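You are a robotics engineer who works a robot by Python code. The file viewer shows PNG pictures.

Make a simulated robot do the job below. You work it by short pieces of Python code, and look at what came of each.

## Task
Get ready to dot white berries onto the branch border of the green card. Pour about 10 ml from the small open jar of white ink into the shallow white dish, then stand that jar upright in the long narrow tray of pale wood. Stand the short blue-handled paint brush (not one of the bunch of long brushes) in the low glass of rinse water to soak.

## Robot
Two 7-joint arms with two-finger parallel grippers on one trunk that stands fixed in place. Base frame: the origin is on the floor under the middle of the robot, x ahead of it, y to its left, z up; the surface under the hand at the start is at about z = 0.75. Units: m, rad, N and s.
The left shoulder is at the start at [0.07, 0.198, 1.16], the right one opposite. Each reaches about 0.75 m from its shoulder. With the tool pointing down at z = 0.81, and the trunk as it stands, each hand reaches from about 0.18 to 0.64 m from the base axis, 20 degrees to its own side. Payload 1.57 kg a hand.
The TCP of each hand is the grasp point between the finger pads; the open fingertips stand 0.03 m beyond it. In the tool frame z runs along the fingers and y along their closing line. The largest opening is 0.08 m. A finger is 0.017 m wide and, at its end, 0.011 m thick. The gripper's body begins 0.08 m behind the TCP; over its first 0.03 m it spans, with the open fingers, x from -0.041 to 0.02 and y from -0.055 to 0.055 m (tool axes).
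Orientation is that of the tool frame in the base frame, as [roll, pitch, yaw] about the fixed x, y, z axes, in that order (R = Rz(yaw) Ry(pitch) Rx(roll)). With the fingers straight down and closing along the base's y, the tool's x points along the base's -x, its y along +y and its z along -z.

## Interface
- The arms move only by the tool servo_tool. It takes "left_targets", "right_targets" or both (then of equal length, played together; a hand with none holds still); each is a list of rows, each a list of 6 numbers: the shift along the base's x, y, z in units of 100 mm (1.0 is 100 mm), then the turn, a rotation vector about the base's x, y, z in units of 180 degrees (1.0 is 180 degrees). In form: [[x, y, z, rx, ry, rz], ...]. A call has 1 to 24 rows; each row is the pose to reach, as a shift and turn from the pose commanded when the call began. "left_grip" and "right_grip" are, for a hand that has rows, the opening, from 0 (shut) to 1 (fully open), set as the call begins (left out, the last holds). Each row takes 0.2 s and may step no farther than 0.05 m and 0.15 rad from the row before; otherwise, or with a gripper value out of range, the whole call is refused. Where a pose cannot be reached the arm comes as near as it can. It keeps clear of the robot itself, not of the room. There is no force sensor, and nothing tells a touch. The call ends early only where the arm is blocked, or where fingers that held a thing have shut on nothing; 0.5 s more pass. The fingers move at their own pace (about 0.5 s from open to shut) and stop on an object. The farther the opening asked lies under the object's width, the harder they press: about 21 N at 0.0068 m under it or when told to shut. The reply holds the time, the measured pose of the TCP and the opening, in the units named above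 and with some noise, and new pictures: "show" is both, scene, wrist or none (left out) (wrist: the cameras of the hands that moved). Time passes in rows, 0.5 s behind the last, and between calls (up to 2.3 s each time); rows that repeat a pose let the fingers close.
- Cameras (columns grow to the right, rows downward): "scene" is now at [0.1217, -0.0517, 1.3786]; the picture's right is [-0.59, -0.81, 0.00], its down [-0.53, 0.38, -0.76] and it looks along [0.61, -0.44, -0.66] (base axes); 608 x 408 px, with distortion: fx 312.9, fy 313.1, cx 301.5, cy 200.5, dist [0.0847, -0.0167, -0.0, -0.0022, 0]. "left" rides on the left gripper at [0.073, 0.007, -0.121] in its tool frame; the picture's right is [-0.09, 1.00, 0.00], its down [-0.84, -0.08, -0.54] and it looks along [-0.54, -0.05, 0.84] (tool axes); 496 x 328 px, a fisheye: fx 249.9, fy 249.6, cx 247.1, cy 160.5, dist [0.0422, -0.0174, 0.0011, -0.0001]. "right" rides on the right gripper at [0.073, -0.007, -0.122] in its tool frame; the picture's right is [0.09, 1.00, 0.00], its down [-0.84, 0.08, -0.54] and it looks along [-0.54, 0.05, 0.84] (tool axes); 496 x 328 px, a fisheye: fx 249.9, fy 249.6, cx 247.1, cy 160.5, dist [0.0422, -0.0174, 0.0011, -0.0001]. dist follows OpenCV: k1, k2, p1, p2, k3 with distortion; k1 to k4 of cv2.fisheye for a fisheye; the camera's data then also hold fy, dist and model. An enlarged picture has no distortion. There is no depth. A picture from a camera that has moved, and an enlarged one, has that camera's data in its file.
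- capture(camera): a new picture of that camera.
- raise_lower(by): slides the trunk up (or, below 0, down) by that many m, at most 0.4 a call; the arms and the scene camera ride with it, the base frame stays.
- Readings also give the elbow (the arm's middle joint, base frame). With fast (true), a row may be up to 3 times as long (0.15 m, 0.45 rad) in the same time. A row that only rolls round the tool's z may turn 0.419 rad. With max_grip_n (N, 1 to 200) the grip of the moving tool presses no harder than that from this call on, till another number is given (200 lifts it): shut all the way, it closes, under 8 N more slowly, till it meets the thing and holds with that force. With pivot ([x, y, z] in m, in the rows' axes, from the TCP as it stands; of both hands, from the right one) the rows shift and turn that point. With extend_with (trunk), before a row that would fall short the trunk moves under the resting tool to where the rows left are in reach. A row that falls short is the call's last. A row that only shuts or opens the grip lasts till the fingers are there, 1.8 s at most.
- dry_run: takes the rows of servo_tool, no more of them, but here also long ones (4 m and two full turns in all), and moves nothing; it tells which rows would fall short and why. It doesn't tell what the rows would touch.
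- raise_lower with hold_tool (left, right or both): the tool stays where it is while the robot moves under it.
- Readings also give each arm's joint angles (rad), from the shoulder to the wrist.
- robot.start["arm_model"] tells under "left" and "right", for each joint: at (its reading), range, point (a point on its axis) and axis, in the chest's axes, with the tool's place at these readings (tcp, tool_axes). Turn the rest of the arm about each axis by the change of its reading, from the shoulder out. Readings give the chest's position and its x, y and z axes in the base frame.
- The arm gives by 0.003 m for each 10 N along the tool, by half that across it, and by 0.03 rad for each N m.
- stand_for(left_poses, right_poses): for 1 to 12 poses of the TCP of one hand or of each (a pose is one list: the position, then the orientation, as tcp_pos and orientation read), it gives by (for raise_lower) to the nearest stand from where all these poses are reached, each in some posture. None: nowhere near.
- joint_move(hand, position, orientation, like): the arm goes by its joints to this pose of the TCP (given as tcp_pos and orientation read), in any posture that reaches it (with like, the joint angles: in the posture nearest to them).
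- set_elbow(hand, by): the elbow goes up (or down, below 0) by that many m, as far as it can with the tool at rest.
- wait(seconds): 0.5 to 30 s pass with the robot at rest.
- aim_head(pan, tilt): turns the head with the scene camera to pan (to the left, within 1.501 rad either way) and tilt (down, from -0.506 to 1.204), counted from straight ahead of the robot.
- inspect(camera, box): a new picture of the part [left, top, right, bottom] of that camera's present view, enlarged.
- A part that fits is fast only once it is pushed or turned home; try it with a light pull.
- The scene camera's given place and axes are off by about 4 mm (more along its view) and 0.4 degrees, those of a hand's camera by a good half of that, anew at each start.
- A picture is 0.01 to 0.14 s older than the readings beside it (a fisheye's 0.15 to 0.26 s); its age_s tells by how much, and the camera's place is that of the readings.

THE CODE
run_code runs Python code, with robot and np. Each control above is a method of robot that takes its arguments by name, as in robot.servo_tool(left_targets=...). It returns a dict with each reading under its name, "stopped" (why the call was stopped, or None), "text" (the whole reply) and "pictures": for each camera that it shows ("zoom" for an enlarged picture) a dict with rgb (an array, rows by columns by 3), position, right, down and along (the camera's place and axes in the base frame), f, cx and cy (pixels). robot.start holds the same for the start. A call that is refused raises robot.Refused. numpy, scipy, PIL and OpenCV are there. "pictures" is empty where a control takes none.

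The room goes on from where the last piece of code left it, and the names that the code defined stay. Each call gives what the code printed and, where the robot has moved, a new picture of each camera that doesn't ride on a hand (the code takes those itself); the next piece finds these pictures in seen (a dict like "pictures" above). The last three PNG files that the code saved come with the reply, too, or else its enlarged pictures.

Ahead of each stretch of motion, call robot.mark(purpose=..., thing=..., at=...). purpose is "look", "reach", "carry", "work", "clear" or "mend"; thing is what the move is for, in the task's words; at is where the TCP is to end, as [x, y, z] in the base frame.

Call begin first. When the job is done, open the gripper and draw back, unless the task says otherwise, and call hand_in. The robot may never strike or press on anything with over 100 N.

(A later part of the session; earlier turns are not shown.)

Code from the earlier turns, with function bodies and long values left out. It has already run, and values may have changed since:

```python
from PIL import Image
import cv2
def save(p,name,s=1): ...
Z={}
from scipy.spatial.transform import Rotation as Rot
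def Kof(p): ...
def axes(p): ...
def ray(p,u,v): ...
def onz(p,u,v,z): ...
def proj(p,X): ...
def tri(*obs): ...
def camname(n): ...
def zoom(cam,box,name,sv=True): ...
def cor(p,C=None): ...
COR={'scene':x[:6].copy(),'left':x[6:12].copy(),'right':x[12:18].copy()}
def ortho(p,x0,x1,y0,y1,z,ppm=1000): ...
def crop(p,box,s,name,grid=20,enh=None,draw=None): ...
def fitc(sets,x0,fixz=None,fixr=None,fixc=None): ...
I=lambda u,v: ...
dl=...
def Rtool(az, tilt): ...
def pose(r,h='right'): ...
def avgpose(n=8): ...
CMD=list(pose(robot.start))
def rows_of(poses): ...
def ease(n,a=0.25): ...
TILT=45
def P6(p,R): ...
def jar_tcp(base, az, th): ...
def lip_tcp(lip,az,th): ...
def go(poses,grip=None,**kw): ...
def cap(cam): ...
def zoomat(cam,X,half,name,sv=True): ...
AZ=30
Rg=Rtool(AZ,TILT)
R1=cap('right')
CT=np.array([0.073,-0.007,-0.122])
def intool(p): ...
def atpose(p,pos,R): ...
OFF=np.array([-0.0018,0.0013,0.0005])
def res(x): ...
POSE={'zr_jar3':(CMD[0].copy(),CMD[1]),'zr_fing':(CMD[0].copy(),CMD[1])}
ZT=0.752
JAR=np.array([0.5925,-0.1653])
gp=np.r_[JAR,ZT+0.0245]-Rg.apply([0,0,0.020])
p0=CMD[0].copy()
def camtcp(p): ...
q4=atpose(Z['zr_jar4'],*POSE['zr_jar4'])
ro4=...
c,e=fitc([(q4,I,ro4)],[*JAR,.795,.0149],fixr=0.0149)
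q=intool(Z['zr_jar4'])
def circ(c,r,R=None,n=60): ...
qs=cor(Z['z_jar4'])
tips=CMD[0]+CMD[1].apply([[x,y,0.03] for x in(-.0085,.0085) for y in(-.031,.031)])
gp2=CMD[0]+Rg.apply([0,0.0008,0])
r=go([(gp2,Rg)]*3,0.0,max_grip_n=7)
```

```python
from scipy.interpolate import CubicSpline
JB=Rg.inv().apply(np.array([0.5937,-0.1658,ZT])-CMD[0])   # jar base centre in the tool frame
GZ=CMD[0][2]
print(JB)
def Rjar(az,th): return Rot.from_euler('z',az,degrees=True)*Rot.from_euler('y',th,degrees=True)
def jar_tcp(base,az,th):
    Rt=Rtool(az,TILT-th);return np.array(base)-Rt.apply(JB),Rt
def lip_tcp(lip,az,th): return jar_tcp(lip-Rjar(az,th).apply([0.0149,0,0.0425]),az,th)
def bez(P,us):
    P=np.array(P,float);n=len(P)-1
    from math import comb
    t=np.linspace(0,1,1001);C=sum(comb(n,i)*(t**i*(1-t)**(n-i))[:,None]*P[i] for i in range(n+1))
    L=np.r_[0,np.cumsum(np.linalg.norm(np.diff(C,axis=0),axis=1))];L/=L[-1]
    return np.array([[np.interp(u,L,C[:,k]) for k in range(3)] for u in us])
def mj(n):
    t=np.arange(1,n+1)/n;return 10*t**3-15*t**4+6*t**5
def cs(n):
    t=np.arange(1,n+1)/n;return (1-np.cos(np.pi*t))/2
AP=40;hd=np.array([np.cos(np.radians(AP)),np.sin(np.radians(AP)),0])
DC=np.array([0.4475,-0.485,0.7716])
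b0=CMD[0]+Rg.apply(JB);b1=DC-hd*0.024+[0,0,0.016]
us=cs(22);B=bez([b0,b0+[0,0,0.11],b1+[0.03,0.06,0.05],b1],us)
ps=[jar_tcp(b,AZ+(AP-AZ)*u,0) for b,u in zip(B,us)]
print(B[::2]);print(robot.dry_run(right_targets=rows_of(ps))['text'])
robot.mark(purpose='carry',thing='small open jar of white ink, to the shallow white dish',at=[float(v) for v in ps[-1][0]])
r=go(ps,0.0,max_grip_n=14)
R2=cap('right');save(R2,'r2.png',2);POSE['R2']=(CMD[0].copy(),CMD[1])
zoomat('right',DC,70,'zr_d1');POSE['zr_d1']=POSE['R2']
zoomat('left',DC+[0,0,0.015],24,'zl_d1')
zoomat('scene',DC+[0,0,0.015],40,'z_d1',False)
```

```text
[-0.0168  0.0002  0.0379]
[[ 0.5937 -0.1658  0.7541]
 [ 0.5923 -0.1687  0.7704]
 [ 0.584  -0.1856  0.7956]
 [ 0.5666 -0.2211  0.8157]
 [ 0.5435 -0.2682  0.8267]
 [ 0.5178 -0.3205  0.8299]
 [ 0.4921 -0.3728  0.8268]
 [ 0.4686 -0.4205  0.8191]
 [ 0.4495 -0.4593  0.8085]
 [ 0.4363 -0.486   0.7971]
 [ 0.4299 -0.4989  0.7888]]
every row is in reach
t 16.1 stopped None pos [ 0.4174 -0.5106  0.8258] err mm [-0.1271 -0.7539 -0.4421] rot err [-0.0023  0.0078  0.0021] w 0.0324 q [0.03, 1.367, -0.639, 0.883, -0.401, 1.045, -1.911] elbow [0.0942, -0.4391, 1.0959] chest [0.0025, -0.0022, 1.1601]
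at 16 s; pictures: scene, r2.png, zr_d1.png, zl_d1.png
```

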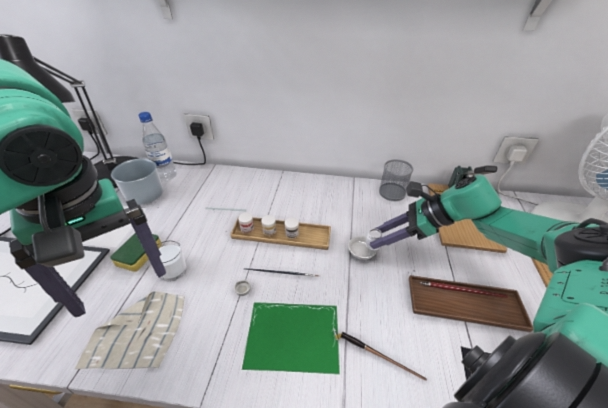

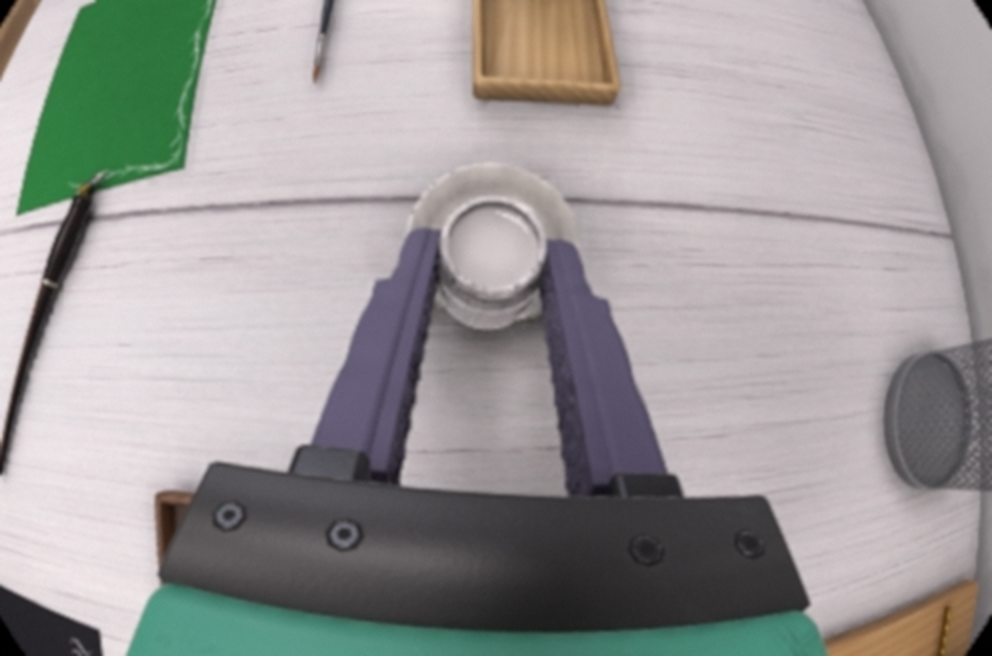

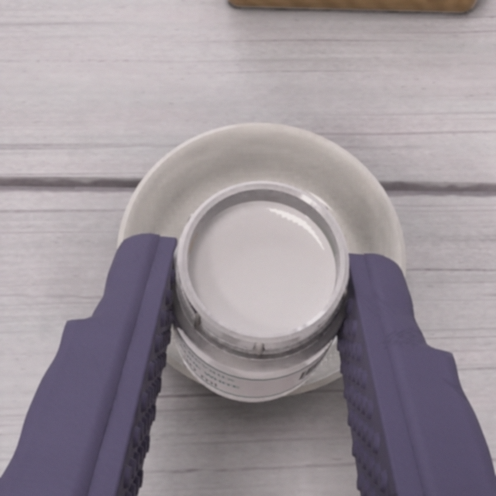

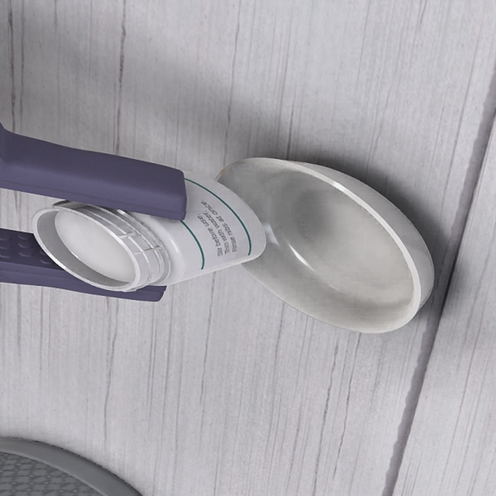

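```python
qd=atpose(Z['zr_d1'],*POSE['zr_d1'])
dr=(qd,I,[(119,235),(130,200),(152,168),(185,141),(225,126),(260,123),(300,129),(340,147),(372,175),(395,210),(405,250),(215,393),(305,392),(335,381)])
print(fitc([dr],[*DC,.036],fixr=.0363),fitc([dr,dl],[*DC,.036]))
jr=(qd,I,[(262,181),(300,190),(330,212),(348,250),(346,290),(325,325),(290,345),(255,348),(215,336),(187,307),(175,265),(185,225),(215,193)])
jl=(cor(Z['zl_d1']),I,[(32,222),(38,211),(55,207),(80,212),(105,227),(128,250),(139,272),(135,287),(120,291),(95,286),(65,269),(42,246)])
print('jar rim',fitc([jr],[*b1[:2],.83,.0149],fixr=.0149),fitc([jr,jl],[*b1[:2],.83,.0149]),'expected',b1+[0,0,.0425])
def jarvox(ri=15.7,hb=2.5,hs=31.0,hn=37.0,H=42.4,rn=13.4,d=0.25):
    g=np.arange(-17+d/2,17,d);h=np.arange(hb+d/2,H,d);X,Hh=np.meshgrid(g,h)
    t=np.clip((Hh-hs)/(hn-hs),0,1);rr=ri+(rn-ri)*t
    W=2*np.sqrt(np.maximum(rr**2-X**2,0))*d*d/1000;return X,Hh,W
def poured(th,head=0,lev=37.2,**k):
    X,Hh,W=jarvox(**k);a=np.radians(th);z=(Hh-42.4)*np.cos(a)-(X-13.4)*np.sin(a)
    return W[Hh<lev].sum()-W[z<head].sum()
X,Hh,W=jarvox();print('V0',W[Hh<37.2].sum(),'brim',W.sum())
for th in(20,30,40,45,48,50,52,54,56,58,60,62):print(th,[round(poured(th,h),1) for h in(0,1,2,3)],round(poured(th,1,ri=15.2),1),round(poured(th,1,ri=16.2),1))
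zoomat('scene',DC+[0,0,0.015],30,'z_d1')
zoomat('left',b1+[0,0,0.02],14,'zl_j1')
```

```text
(array([ 0.4493, -0.4855,  0.7733,  0.0363]), 0.23) (array([ 0.4476, -0.4848,  0.7721,  0.0367]), 1.26)
jar rim (array([ 0.4282, -0.5003,  0.8348,  0.0149]), 0.11) (array([ 0.4294, -0.4987,  0.8278,  0.0153]), 0.92) expected [ 0.4291 -0.5004  0.8301]
V0 26.216936803544236 brim 29.178923460036323
20 [np.float64(-0.1), np.float64(-0.7), np.float64(-1.3), np.float64(-1.8)] -0.7 -0.7
30 [np.float64(2.0), np.float64(1.2), np.float64(0.5), np.float64(-0.2)] 1.1 1.3
40 [np.float64(4.6), np.float64(3.7), np.float64(2.8), np.float64(2.0)] 3.5 3.9
45 [np.float64(6.2), np.float64(5.3), np.float64(4.3), np.float64(3.5)] 4.9 5.6
48 [np.float64(7.3), np.float64(6.3), np.float64(5.3), np.float64(4.4)] 5.9 6.7
50 [np.float64(8.2), np.float64(7.1), np.float64(6.1), np.float64(5.0)] 6.7 7.6
52 [np.float64(9.1), np.float64(8.0), np.float64(6.9), np.float64(5.8)] 7.5 8.5
54 [np.float64(10.1), np.float64(8.9), np.float64(7.7), np.float64(6.6)] 8.3 9.5
56 [np.float64(11.1), np.float64(9.9), np.float64(8.7), np.float64(7.5)] 9.3 10.5
58 [np.float64(12.2), np.float64(11.0), np.float64(9.7), np.float64(8.5)] 10.3 11.7
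60 [np.float64(13.3), np.float64(12.1), np.float64(10.8), np.float64(9.6)] 11.4 12.8
62 [np.float64(14.3), np.float64(13.1), np.float64(11.9), np.float64(10.6)] 12.4 13.9
at 16 s; pictures: z_d1.png, zl_j1.png
```

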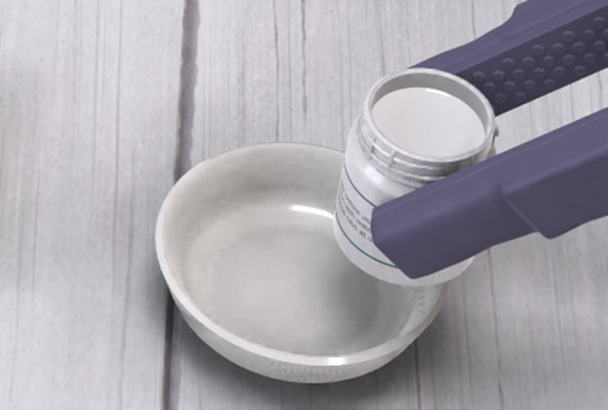

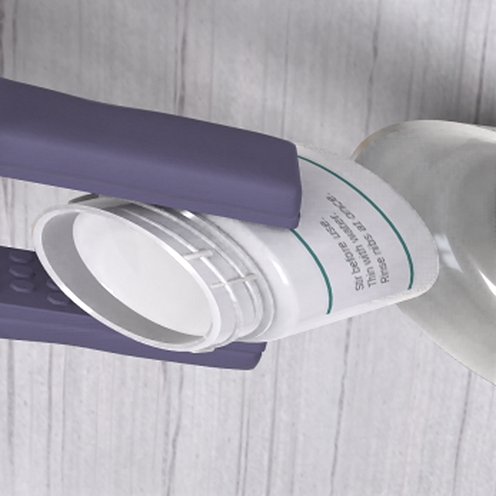

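```python
q=cor(Z['zr_jar5'])
Xt=POSE['zr_jar5'][1].inv().apply(np.r_[JAR,ZT+0.024]-POSE['zr_jar5'][0])
def jarzoom(name,half=45,sv=False):
    zoomat('right',CMD[0]+CMD[1].apply(Xt),half,name,sv);POSE[name]=(CMD[0].copy(),CMD[1]);return Z[name]
def rewarp(p,ref):
    M=Kof(ref)@np.linalg.inv(Kof(p));return cv2.warpPerspective(p['rgb'],M,ref['rgb'].shape[1::-1],flags=cv2.INTER_CUBIC)
jarzoom('zr_jar6')
a=Z['zr_jar5']['rgb'];b=rewarp(Z['zr_jar6'],Z['zr_jar5'])
Image.fromarray(np.hstack([b,np.dstack([a[...,1],b[...,1],b[...,1]])])).save('a.png')
DC=np.array([0.4485,-0.4853,0.772])
def pourpose(th):
    a=np.radians(th)
    fwd=np.interp(th,[0,20,55,70],[-0.0104,-0.005,0.002,0.003]);clr=np.interp(th,[0,18,70],[0.0156,0.007,0.007])
    lip=DC+hd*fwd+[0,0,clr+0.0425*np.cos(a)+0.0023*np.sin(a)]
    return lip_tcp(lip,AP,th)
print(pourpose(0)[0]-CMD[0])
ths=np.array([1.5,5,9.5,14,18,21.5,24.5,27.2,29.7,32,34.2,36.3,38.3,40.2,42,43.7,45.3,46.8,48.2,49.4,50.4,51.2,51.7,52])
pp=[pourpose(t) for t in ths]
print(robot.dry_run(right_targets=rows_of(pp[1:]+[pourpose(63)]))['text'])
print([round(float(min((p+R.apply([x,0,0.03]))[2] for x in(-.0085,.0085))),3) for p,R in pp[::3]])
```

```text
[ 0.     -0.0011  0.    ]
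every row is in reach
[0.799, 0.796, 0.796, 0.798, 0.798, 0.799, 0.798, 0.798]
at 16 s; pictures: scene, a.png
```

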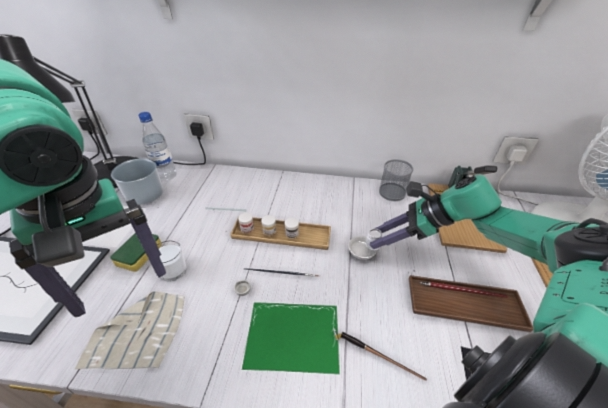

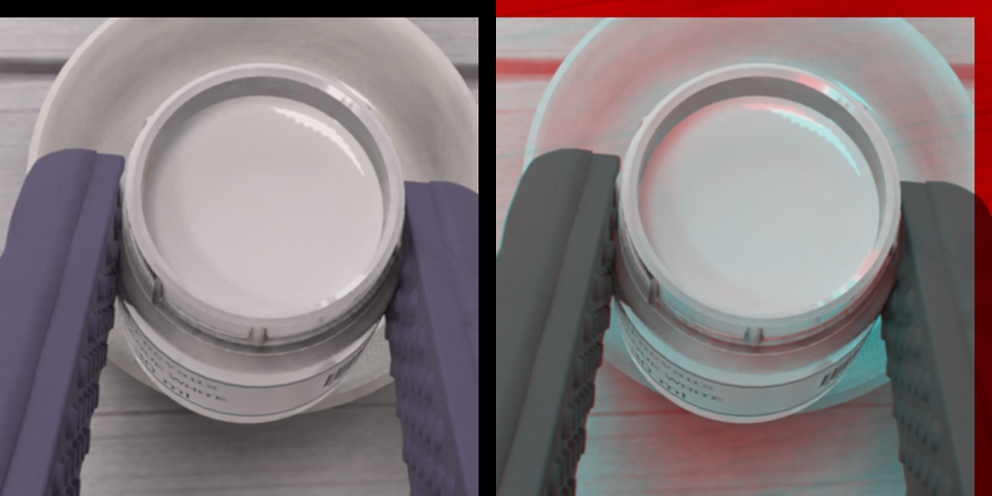

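```python
zoomat('left',DC,18,'zl_dE',False)
robot.mark(purpose='work',thing='pour about 10 ml of white ink into the shallow white dish',at=[float(v) for v in pp[-1][0]])
r=go(pp)
jarzoom('zr_p1',80,True)
zoomat('scene',DC+[0,0,0.015],30,'z_p1')
zoomat('left',DC+[0,0,0.01],20,'zl_p1')
```

```text
t 21.2 stopped None pos [ 0.432  -0.4972  0.829 ] err mm [-1.0247  0.7812  0.8897] rot err [-0.0027 -0.0038  0.0014] w 0.0321 q [0.878, 1.159, -0.925, 0.906, -1.88, 1.466, -1.009] elbow [0.1714, -0.4162, 1.0934] chest [0.0037, -0.0012, 1.1602]
at 23 s; pictures: scene, zr_p1.png, z_p1.png, zl_p1.png
```

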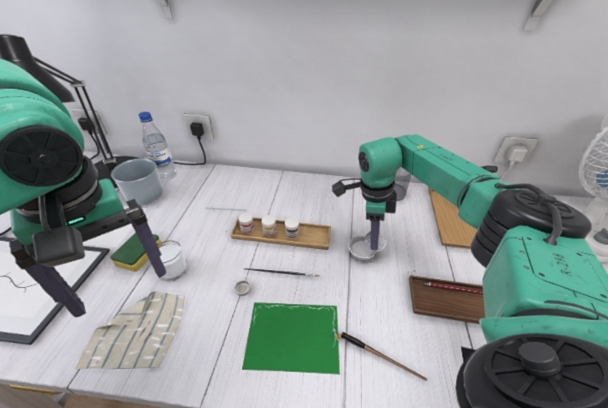

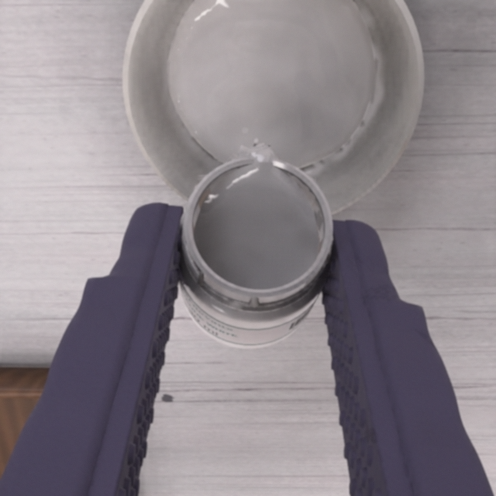

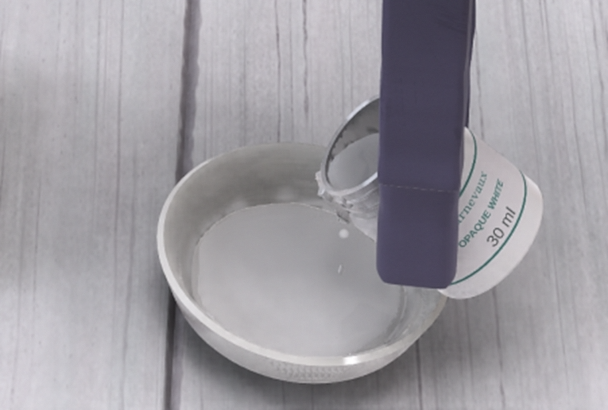

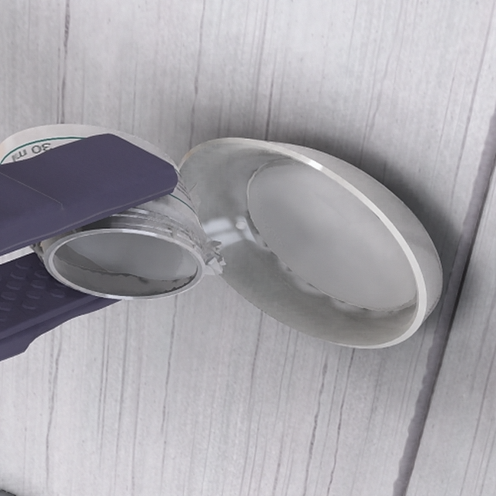

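```python
zoomat('right',DC-[0,0,0.005],56,'zr_p2',False);POSE['zr_p2']=(CMD[0].copy(),CMD[1])
fa=crop(Z['zr_p2'],(0,0,496,496),2,'a.png',grid=50,enh=(80,220))
jarzoom('zr_p3',36)
fb=crop(Z['zr_p3'],(0,0,496,496),2,'b.png',grid=50,enh=(60,220))
fc=crop(Z['z_p1'],(140,80,560,400),2.5,'c.png',grid=50,enh=(80,230))
```

```text
at 23 s; pictures: a.png, b.png, c.png
```

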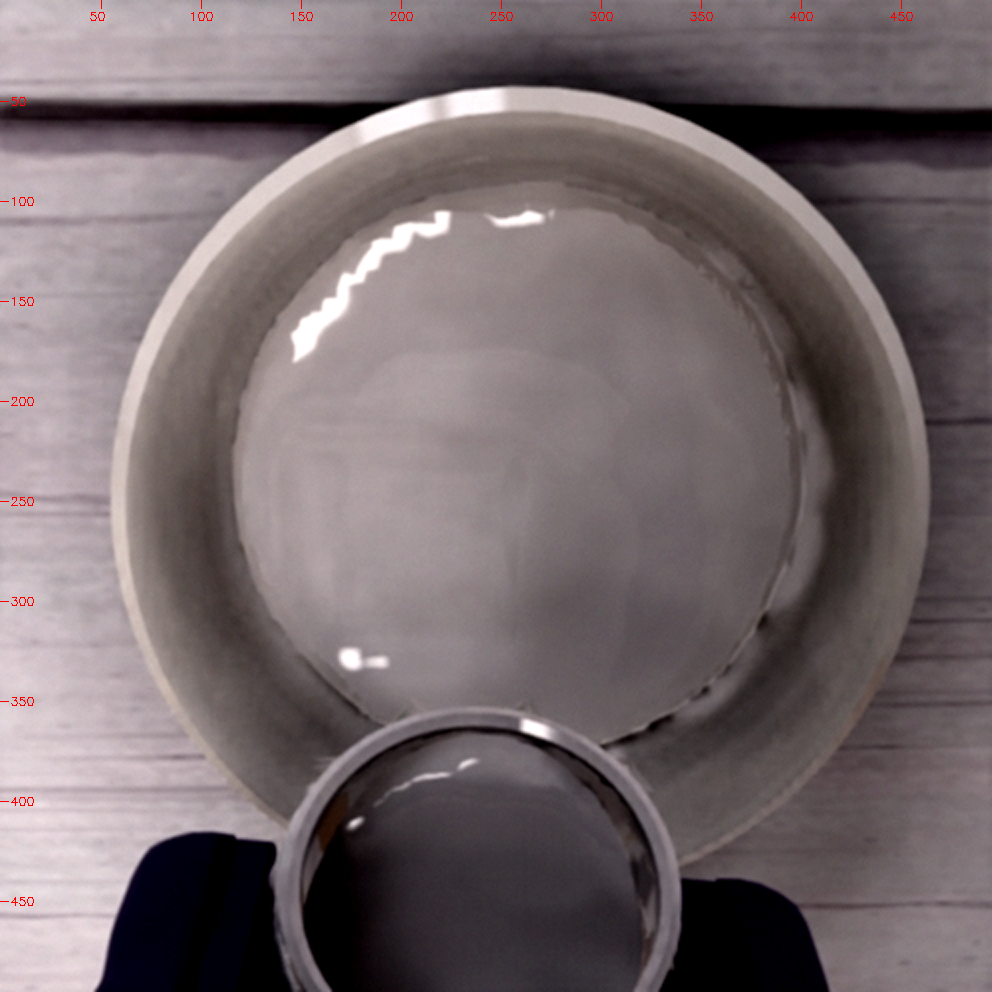

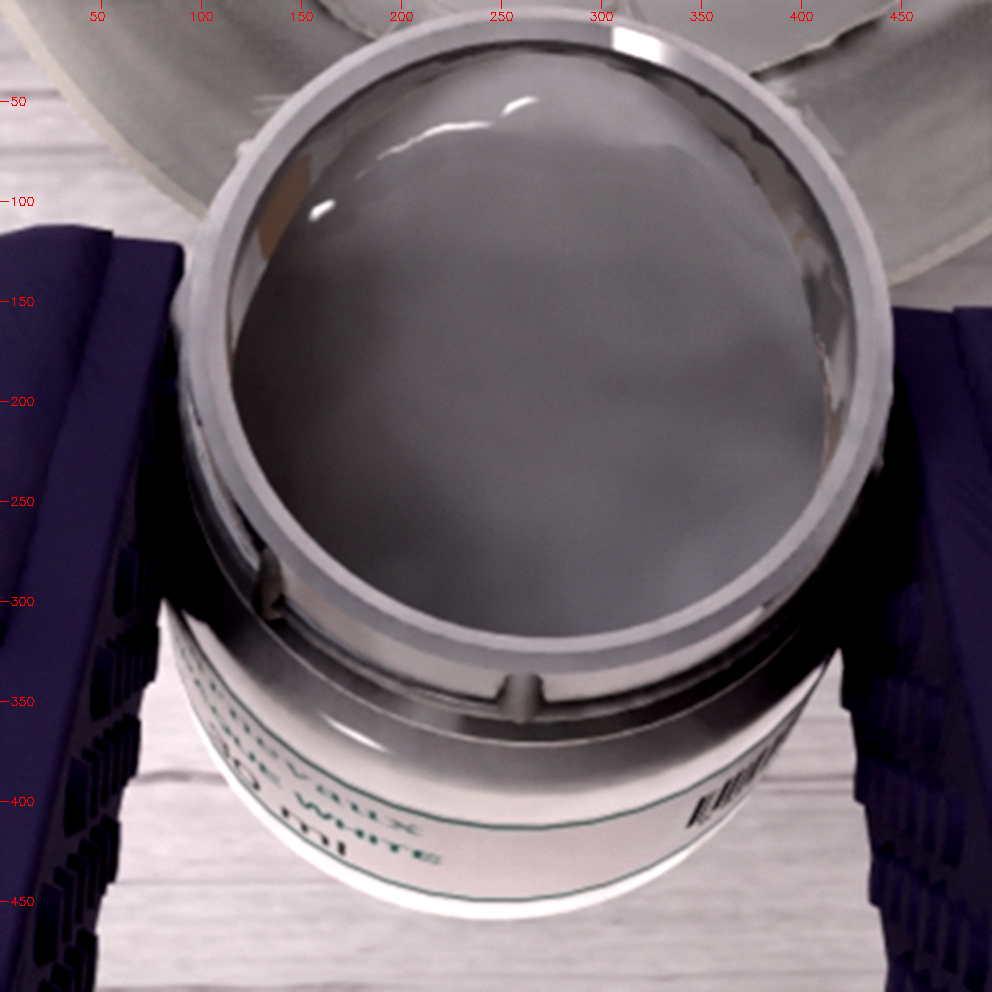

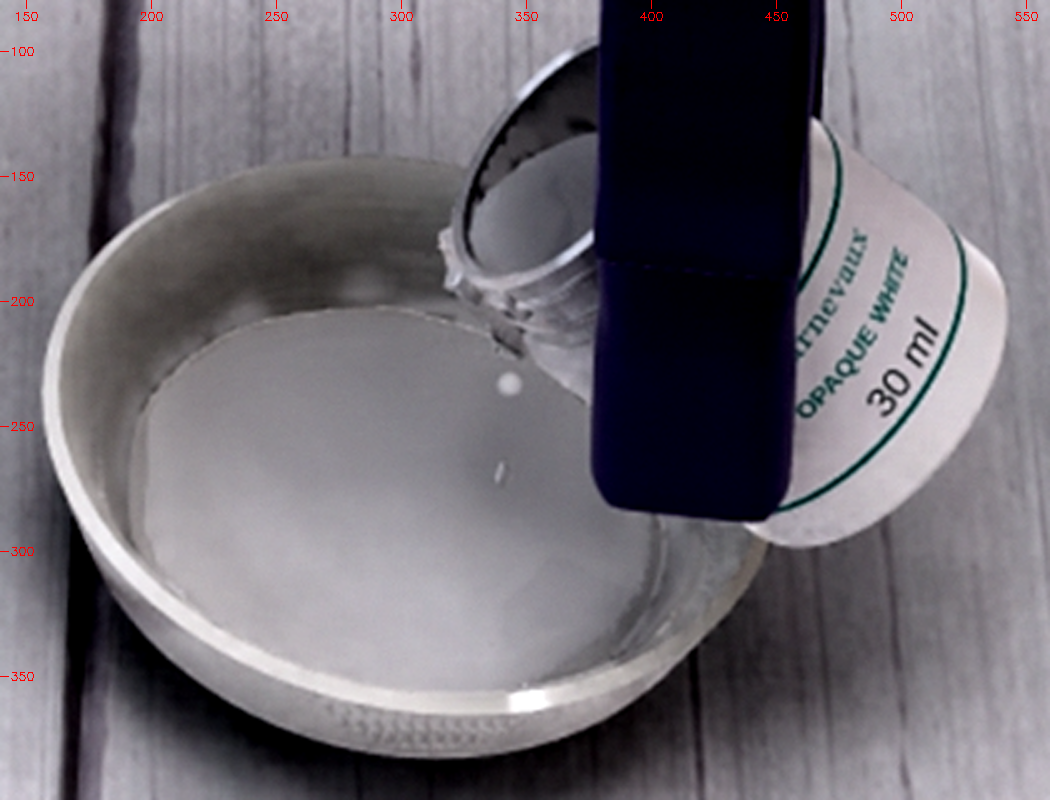

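```python
qa=atpose(Z['zr_p2'],*POSE['zr_p2']);qs=cor(Z['z_p1']);ql=cor(Z['zl_p1'])
rimA=(qa,fa,[(520,86),(420,99),(320,138),(220,218),(150,322),(116,440),(114,550),(150,670),(215,770),(270,821),(700,858),(790,795),(870,700),(918,590),(930,480),(910,360),(860,260),(780,172),(700,124),(610,94)])
poolA=(qa,fa,[(233,470),(243,400),(270,330),(310,272),(360,228),(430,196),(520,184),(600,187),(680,232),(750,300),(785,380),(800,470),(790,560),(762,620),(705,690),(640,728),(370,715),(310,668),(265,605),(240,535)])
rimS=(qs,fc,[(460,165),(370,155),(270,166),(170,202),(95,260),(50,340),(43,410),(70,500),(130,582),(220,652),(340,701),(450,715),(560,705),(660,670),(730,610),(765,545)])
poolS=(qs,fc,[(490,332),(430,312),(370,306),(300,310),(230,328),(175,362),(143,410),(132,470),(145,540),(620,645),(655,590),(665,540)])
for a,b in((rimA,poolA),(rimS,poolS)):
    c,e=fitc([a],[*DC,.036],fixz=0.772);print('rim',c,e,'pool',fitc([b],[*DC[:2],.76,.026],fixc=c[:2]))
qb=atpose(Z['zr_p3'],*POSE['zr_p3'])
# jar pose from its inner rim, in the jar frame
Rj=Rjar(AP,52);base=CMD[0]+CMD[1].apply(JB)
def injar(q,base,Rj):
    w=dict(q);w['position']=Rj.inv().apply(q['position']-base);w['right'],w['down'],w['along']=Rj.inv().apply(axes(q));return w
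w=injar(qb,base,Rj)
ri=[(540,39),(430,60),(330,122),(255,222),(226,330),(245,440),(310,540),(410,610),(540,638),(660,616),(760,555),(830,460),(857,340),(835,225),(770,125),(660,58)]
c,e=fitc([(w,fb,ri)],[0,0,.0424,.0134],fixr=.0134);print(c,e)
for uv in[(240,335),(262,270),(300,205),(360,130),(440,80),(500,55),(660,85),(720,140),(770,205),(800,280),(818,360),(828,430)]:
    d=ray(w,*fb(*uv));o=w['position']-c[:3];A=d[:2]@d[:2];Bq=o[:2]@d[:2];C=o[:2]@o[:2]-.0134**2
    t=(-Bq+np.sqrt(max(Bq*Bq-A*C,0)))/A;P=o+t*d;print(uv,P*1e3,'head mm %.2f'%(Rj.apply(P-[.0134,0,0])[2]*1e3))
```

```text
rim [ 0.4513 -0.4851  0.772   0.0363] 0.1 pool (array([ 0.4513, -0.4851,  0.7591,  0.0269]), 0.21)
rim [ 0.4465 -0.4846  0.772   0.0358] 0.15 pool (array([ 0.4465, -0.4846,  0.7603,  0.0263]), 0.28)
[0.0018 0.0002 0.0428 0.0134] 0.18
(240, 335) [ 1.8909 13.2659 -8.3549] head mm 3.93
(262, 270) [ 4.7844 12.5168 -7.6747] head mm 2.06
(300, 205) [ 7.5894 11.0436 -6.6298] head mm 0.50
(360, 130) [10.2689  8.6087 -4.0898] head mm -0.05
(440, 80) [12.3175  5.2762 -2.6964] head mm -0.81
(500, 55) [13.1118  2.7643 -1.3701] head mm -0.62
(660, 85) [12.6813 -4.3294 -1.9775] head mm -0.65
(720, 140) [11.2478 -7.2834 -3.9062] head mm -0.71
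(770, 205) [ 9.0942 -9.8415 -5.5079] head mm 0.00
(800, 280) [  6.6283 -11.6458  -7.8219] head mm 0.52
(818, 360) [  3.6349 -12.8976  -9.7459] head mm 1.69
(828, 430) [ -0.0064 -13.4     -8.8599] head mm 5.11
at 23 s; pictures: none, as the robot has not moved
```

```python
r=go([pourpose(t) for t in(52.4,53.0,53.6,54.0,54.2)])
zoomat('right',DC-[0,0,0.005],56,'zr_p4',False);POSE['zr_p4']=(CMD[0].copy(),CMD[1])
fa=crop(Z['zr_p4'],(0,0,496,496),2,'a.png',grid=50,enh=(80,220))
zoomat('scene',DC+[0,0,0.015],30,'z_p4')
```

```text
t 24.8 stopped None pos [ 0.4345 -0.4963  0.828 ] err mm [0.5047 0.8667 0.3354] rot err [-0.0015 -0.0007  0.0001] w 0.0321 q [0.916, 1.122, -0.942, 0.874, -1.93, 1.501, -1.0] elbow [0.1792, -0.4127, 1.0975] chest [0.0036, -0.0011, 1.1602]
at 26 s; pictures: scene, a.png, z_p4.png
```

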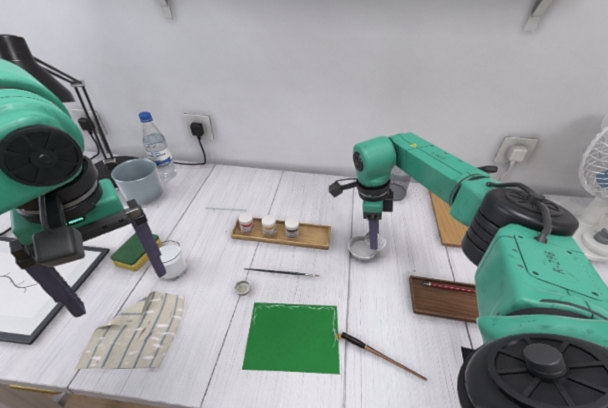

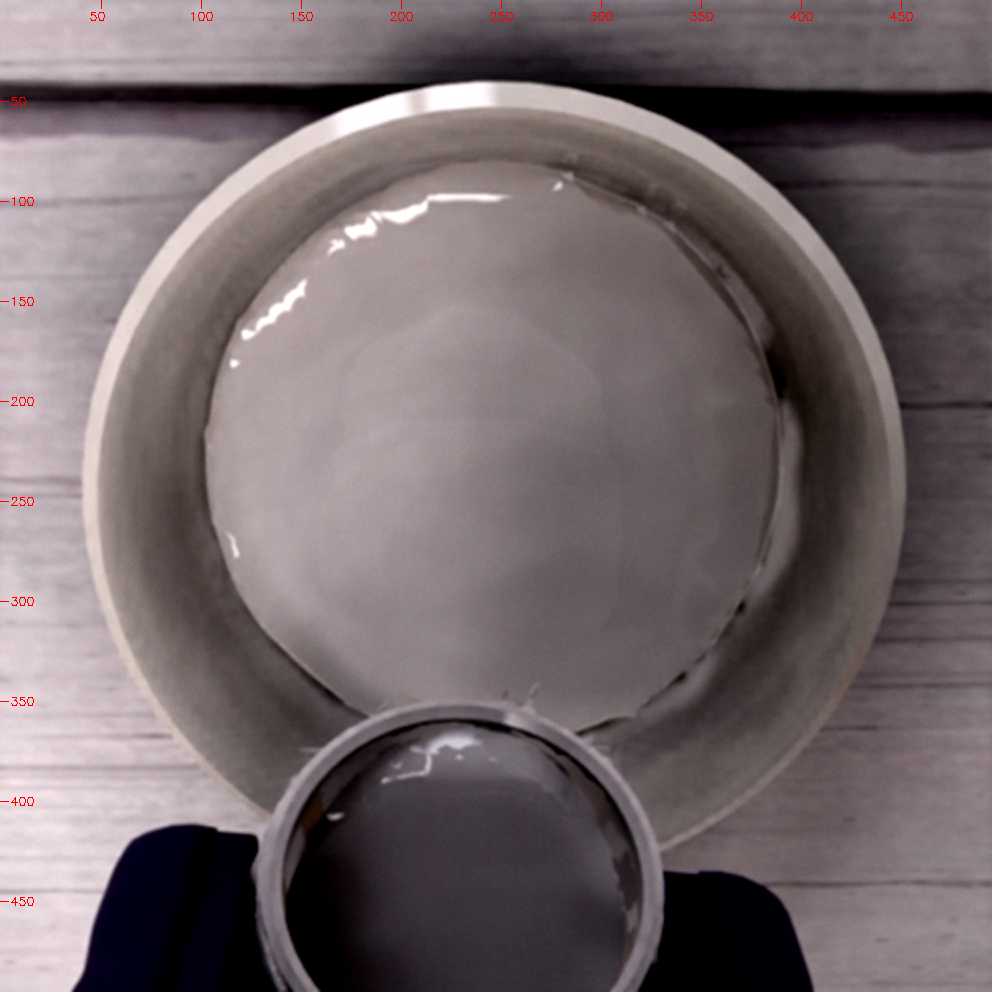

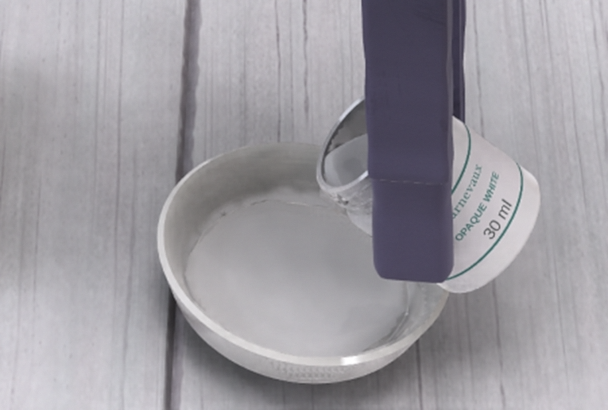

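```python
qa=atpose(Z['zr_p4'],*POSE['zr_p4'])
rimA=(qa,fa,[(495,80),(400,92),(300,132),(200,208),(125,310),(87,420),(84,530),(115,645),(180,748),(260,818),(670,847),(760,790),(840,700),(890,590),(906,480),(888,360),(840,260),(760,170),(680,121),(590,90)])
poolA=(qa,fa,[(205,440),(215,380),(235,325),(280,262),(330,213),(400,178),(480,160),(570,175),(650,212),(720,280),(760,345),(778,420),(772,520),(740,607),(680,678),(610,722),(340,700),(280,648),(235,585),(212,520)])
c,e=fitc([rimA],[*DC,.036],fixz=0.772);print('rim',c,e,'pool',fitc([poolA],[*DC[:2],.76,.026],fixc=c[:2]), poured(54.2,0))
q1=atpose(R1,*POSE['zr_jar3']);q2=atpose(R2,*POSE['R2'])
print('NR',onz(q2,238,41,.766),'FR',onz(q2,308.5,44,.766),onz(q1,452,291,.766),tri((q2,308.5,44),(q1,452,291)),'NL',onz(q1,357,80,.766))
print('cap3',onz(q1,445,218,.80),'btip',onz(q2,158,41,.755),'FR card',onz(q2,92.3,84,.7523))
zoomat('scene',[0.57,-0.40,0.765],45,'z_t2');zoomat('left',[0.57,-0.40,0.765],30,'zl_t2')
```

```text
rim [ 0.4504 -0.4849  0.772   0.0361] 0.12 pool (array([ 0.4504, -0.4849,  0.759 ,  0.027 ]), 0.23) 10.176147931708478
NR [ 0.5068 -0.4187  0.766 ] FR [ 0.5583 -0.4686  0.766 ] [ 0.5564 -0.4648  0.766 ] (array([ 0.5579, -0.468 ,  0.7645]), [0.0013, 0.0013]) NL [ 0.687  -0.2382  0.766 ]
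cap3 [ 0.6002 -0.3707  0.8   ] btip [ 0.4558 -0.3503  0.755 ] FR card [ 0.3743 -0.334   0.7523]
at 26 s; pictures: z_t2.png, zl_t2.png
```

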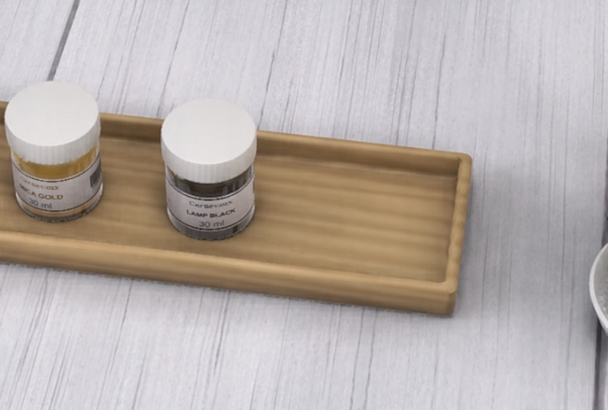

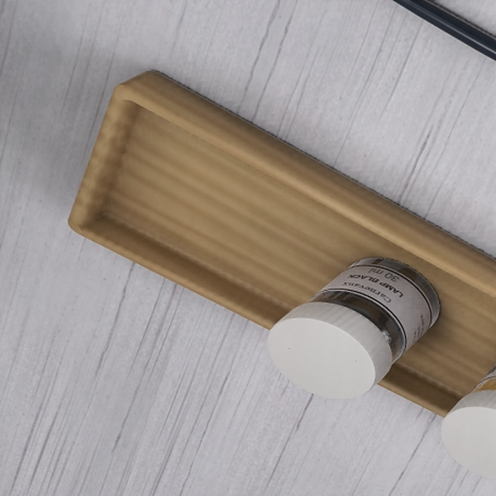

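```python
zoomat('left',[0.535,-0.44,0.76],16,'zl_t3',False);fa=crop(Z['zl_t3'],(0,0,496,496),2,'a.png',grid=50,enh=(30,200))
zoomat('scene',[0.56,-0.41,0.765],32,'z_t3',False);fb=crop(Z['z_t3'],(0,0,608,410),2,'b.png',grid=50,enh=(30,230))
```

```text
at 26 s; pictures: a.png, b.png
```

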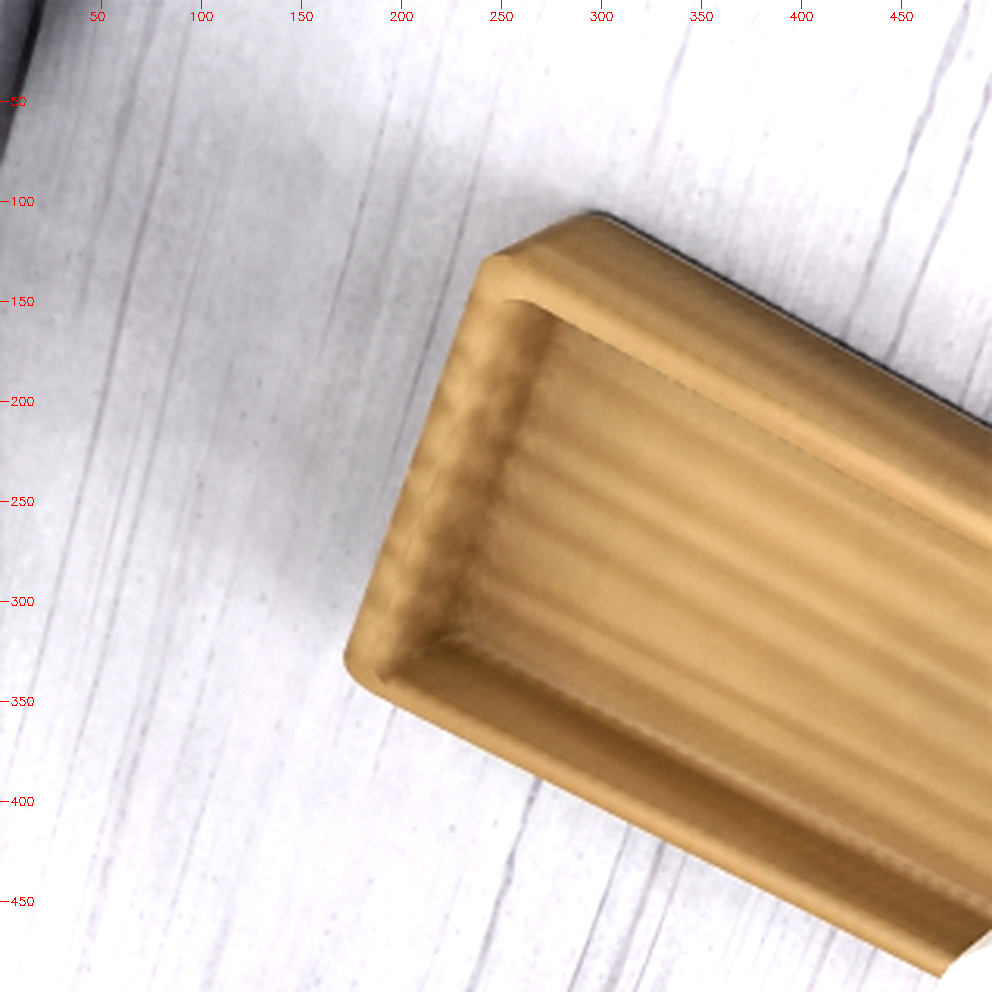

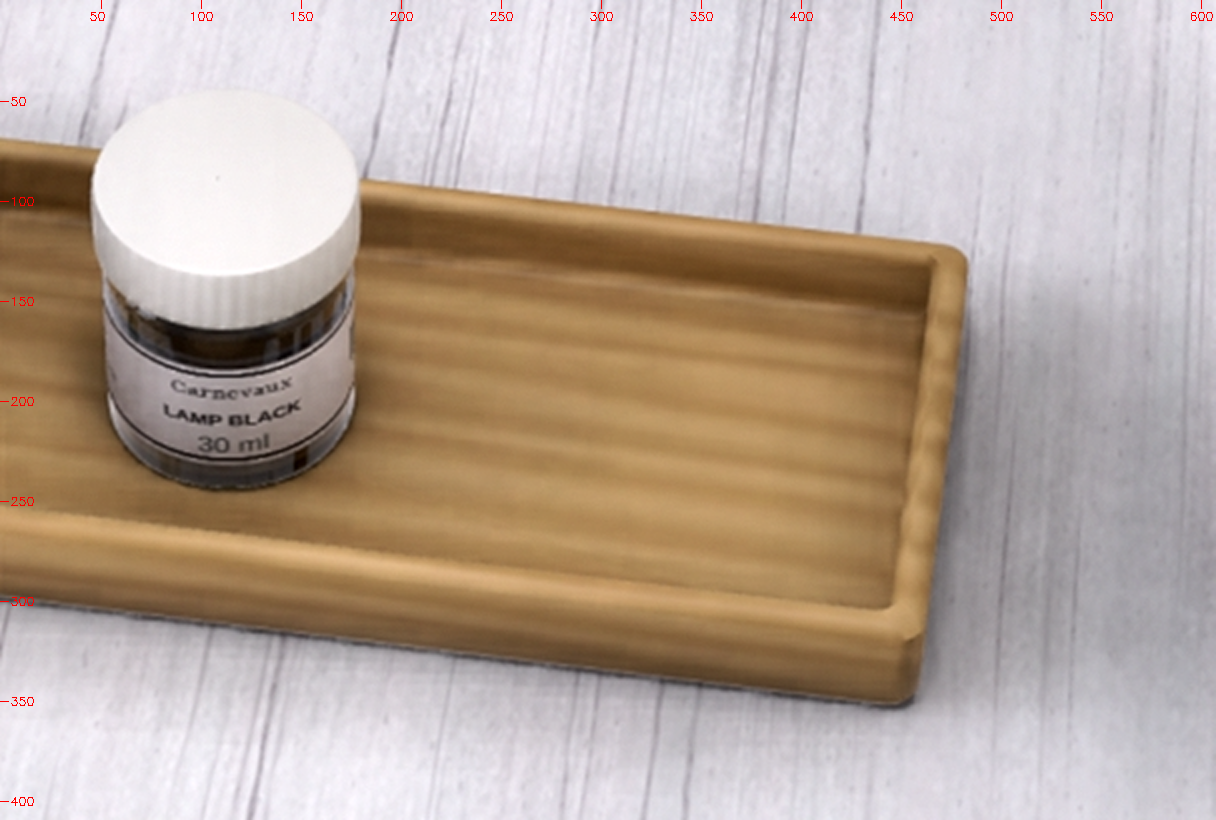

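```python
def vheight(q,uv0,uv1,z0):
    X=onz(q,*uv0,z0);d=ray(q,*uv1);o=q['position'];t=(X-o)[:2]@d[:2]/(d[:2]@d[:2]);return X,(o+t*d)[2]-z0
ql=cor(Z['zl_t3']);qs=cor(Z['z_t3'])
print('outer',vheight(ql,fa(597,211),fa(490,259),ZT),vheight(qs,fb(908,704),fb(914,636),ZT))
print('inner',vheight(ql,fa(460,637),fa(378,678),ZT+.004),vheight(qs,fb(926,314),fb(936,259),ZT+.004))
cb=fitc([(qs,fb,[(115,432),(145,466),(190,485),(230,489),(280,480),(320,458),(348,425)])],[.6,-.37,.756,.0169],fixz=.7565,fixr=.0169);print(cb)
print(fitc([(qs,fb,[(225,89),(160,103),(110,140),(92,185),(110,230),(160,265),(225,275),(290,261),(340,222),(358,180),(340,135),(290,100)])],[.6,-.37,.8,.018],fixc=cb[0][:2]))
AT_=22
TP=np.array([0.5605,-0.4135,ZT+0.004])
back=[pourpose(54.2*(1-u)) for u in cs(11)]
bb=back[-1][0]+back[-1][1].apply(JB);us=cs(11)
B=bez([bb,bb+[0.02,0.015,0.02],TP+[0,0,0.065],TP+[0,0,0.012]],us)
car=[jar_tcp(b,AP+(AT_-AP)*u,0) for b,u in zip(B,us)]
print(B);print(robot.dry_run(right_targets=rows_of(back+car+[jar_tcp(TP,AT_,0)]))['text'])
p,R=jar_tcp(TP,AT_,0);print(p+R.apply([[x,y,0.03] for x in(-.0085,) for y in(-.036,-.017,.017,.036)]))
```

```text
outer (array([ 0.5019, -0.4164,  0.752 ]), np.float64(0.01584504130381803)) (array([ 0.5013, -0.4178,  0.752 ]), np.float64(0.013991610738784188))
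inner (array([ 0.5533, -0.4628,  0.756 ]), np.float64(0.011992479242644238)) (array([ 0.5527, -0.4636,  0.756 ]), np.float64(0.011389414099671868))
(array([ 0.5972, -0.3733,  0.7565,  0.0169]), 0.18)
(array([ 0.5972, -0.3733,  0.8002,  0.0178]), 0.15)
[[ 0.4315 -0.4998  0.7897]
 [ 0.4393 -0.4943  0.7941]
 [ 0.4524 -0.4853  0.7989]
 [ 0.4698 -0.4736  0.8028]
 [ 0.49   -0.4601  0.805 ]
 [ 0.5112 -0.446   0.8047]
 [ 0.5312 -0.4328  0.801 ]
 [ 0.5477 -0.4219  0.7931]
 [ 0.5576 -0.4154  0.7816]
 [ 0.5603 -0.4136  0.7716]
 [ 0.5605 -0.4135  0.768 ]]
every row is in reach
[[ 0.5472 -0.3798  0.7674]
 [ 0.5543 -0.3974  0.7674]
 [ 0.567  -0.4289  0.7674]
 [ 0.5742 -0.4466  0.7674]]
at 26 s; pictures: scene
```

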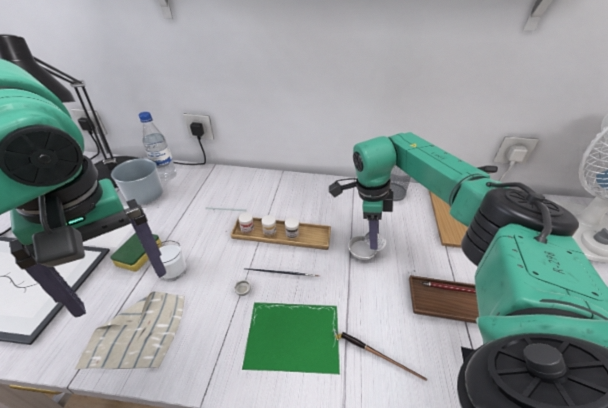

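```python
r=go(back)
jarzoom('zr_j7',40)
fa=crop(Z['zr_j7'],(0,0,496,496),2,'a.png',grid=50,enh=(60,220))
zoomat('scene',DC+[0,0,0.015],30,'z_p5',False);fb=crop(Z['z_p5'],(140,50,520,400),2.5,'b.png',grid=50,enh=(90,240))
zoomat('left',DC,18,'zl_p5',False);fc=crop(Z['zl_p5'],(0,0,496,496),2,'c.png',grid=50,enh=(90,240))
```

```text
t 28.4 stopped None pos [ 0.4178 -0.5112  0.826 ] err mm [ 0.2688 -0.2183 -0.2421] rot err [-0.0012  0.0021  0.0033] w 0.0321 q [0.012, 1.363, -0.618, 0.878, -0.4, 1.049, -1.92] elbow [0.0914, -0.4392, 1.0951] chest [0.0027, -0.003, 1.1599]
at 29 s; pictures: scene, a.png, b.png, c.png
```

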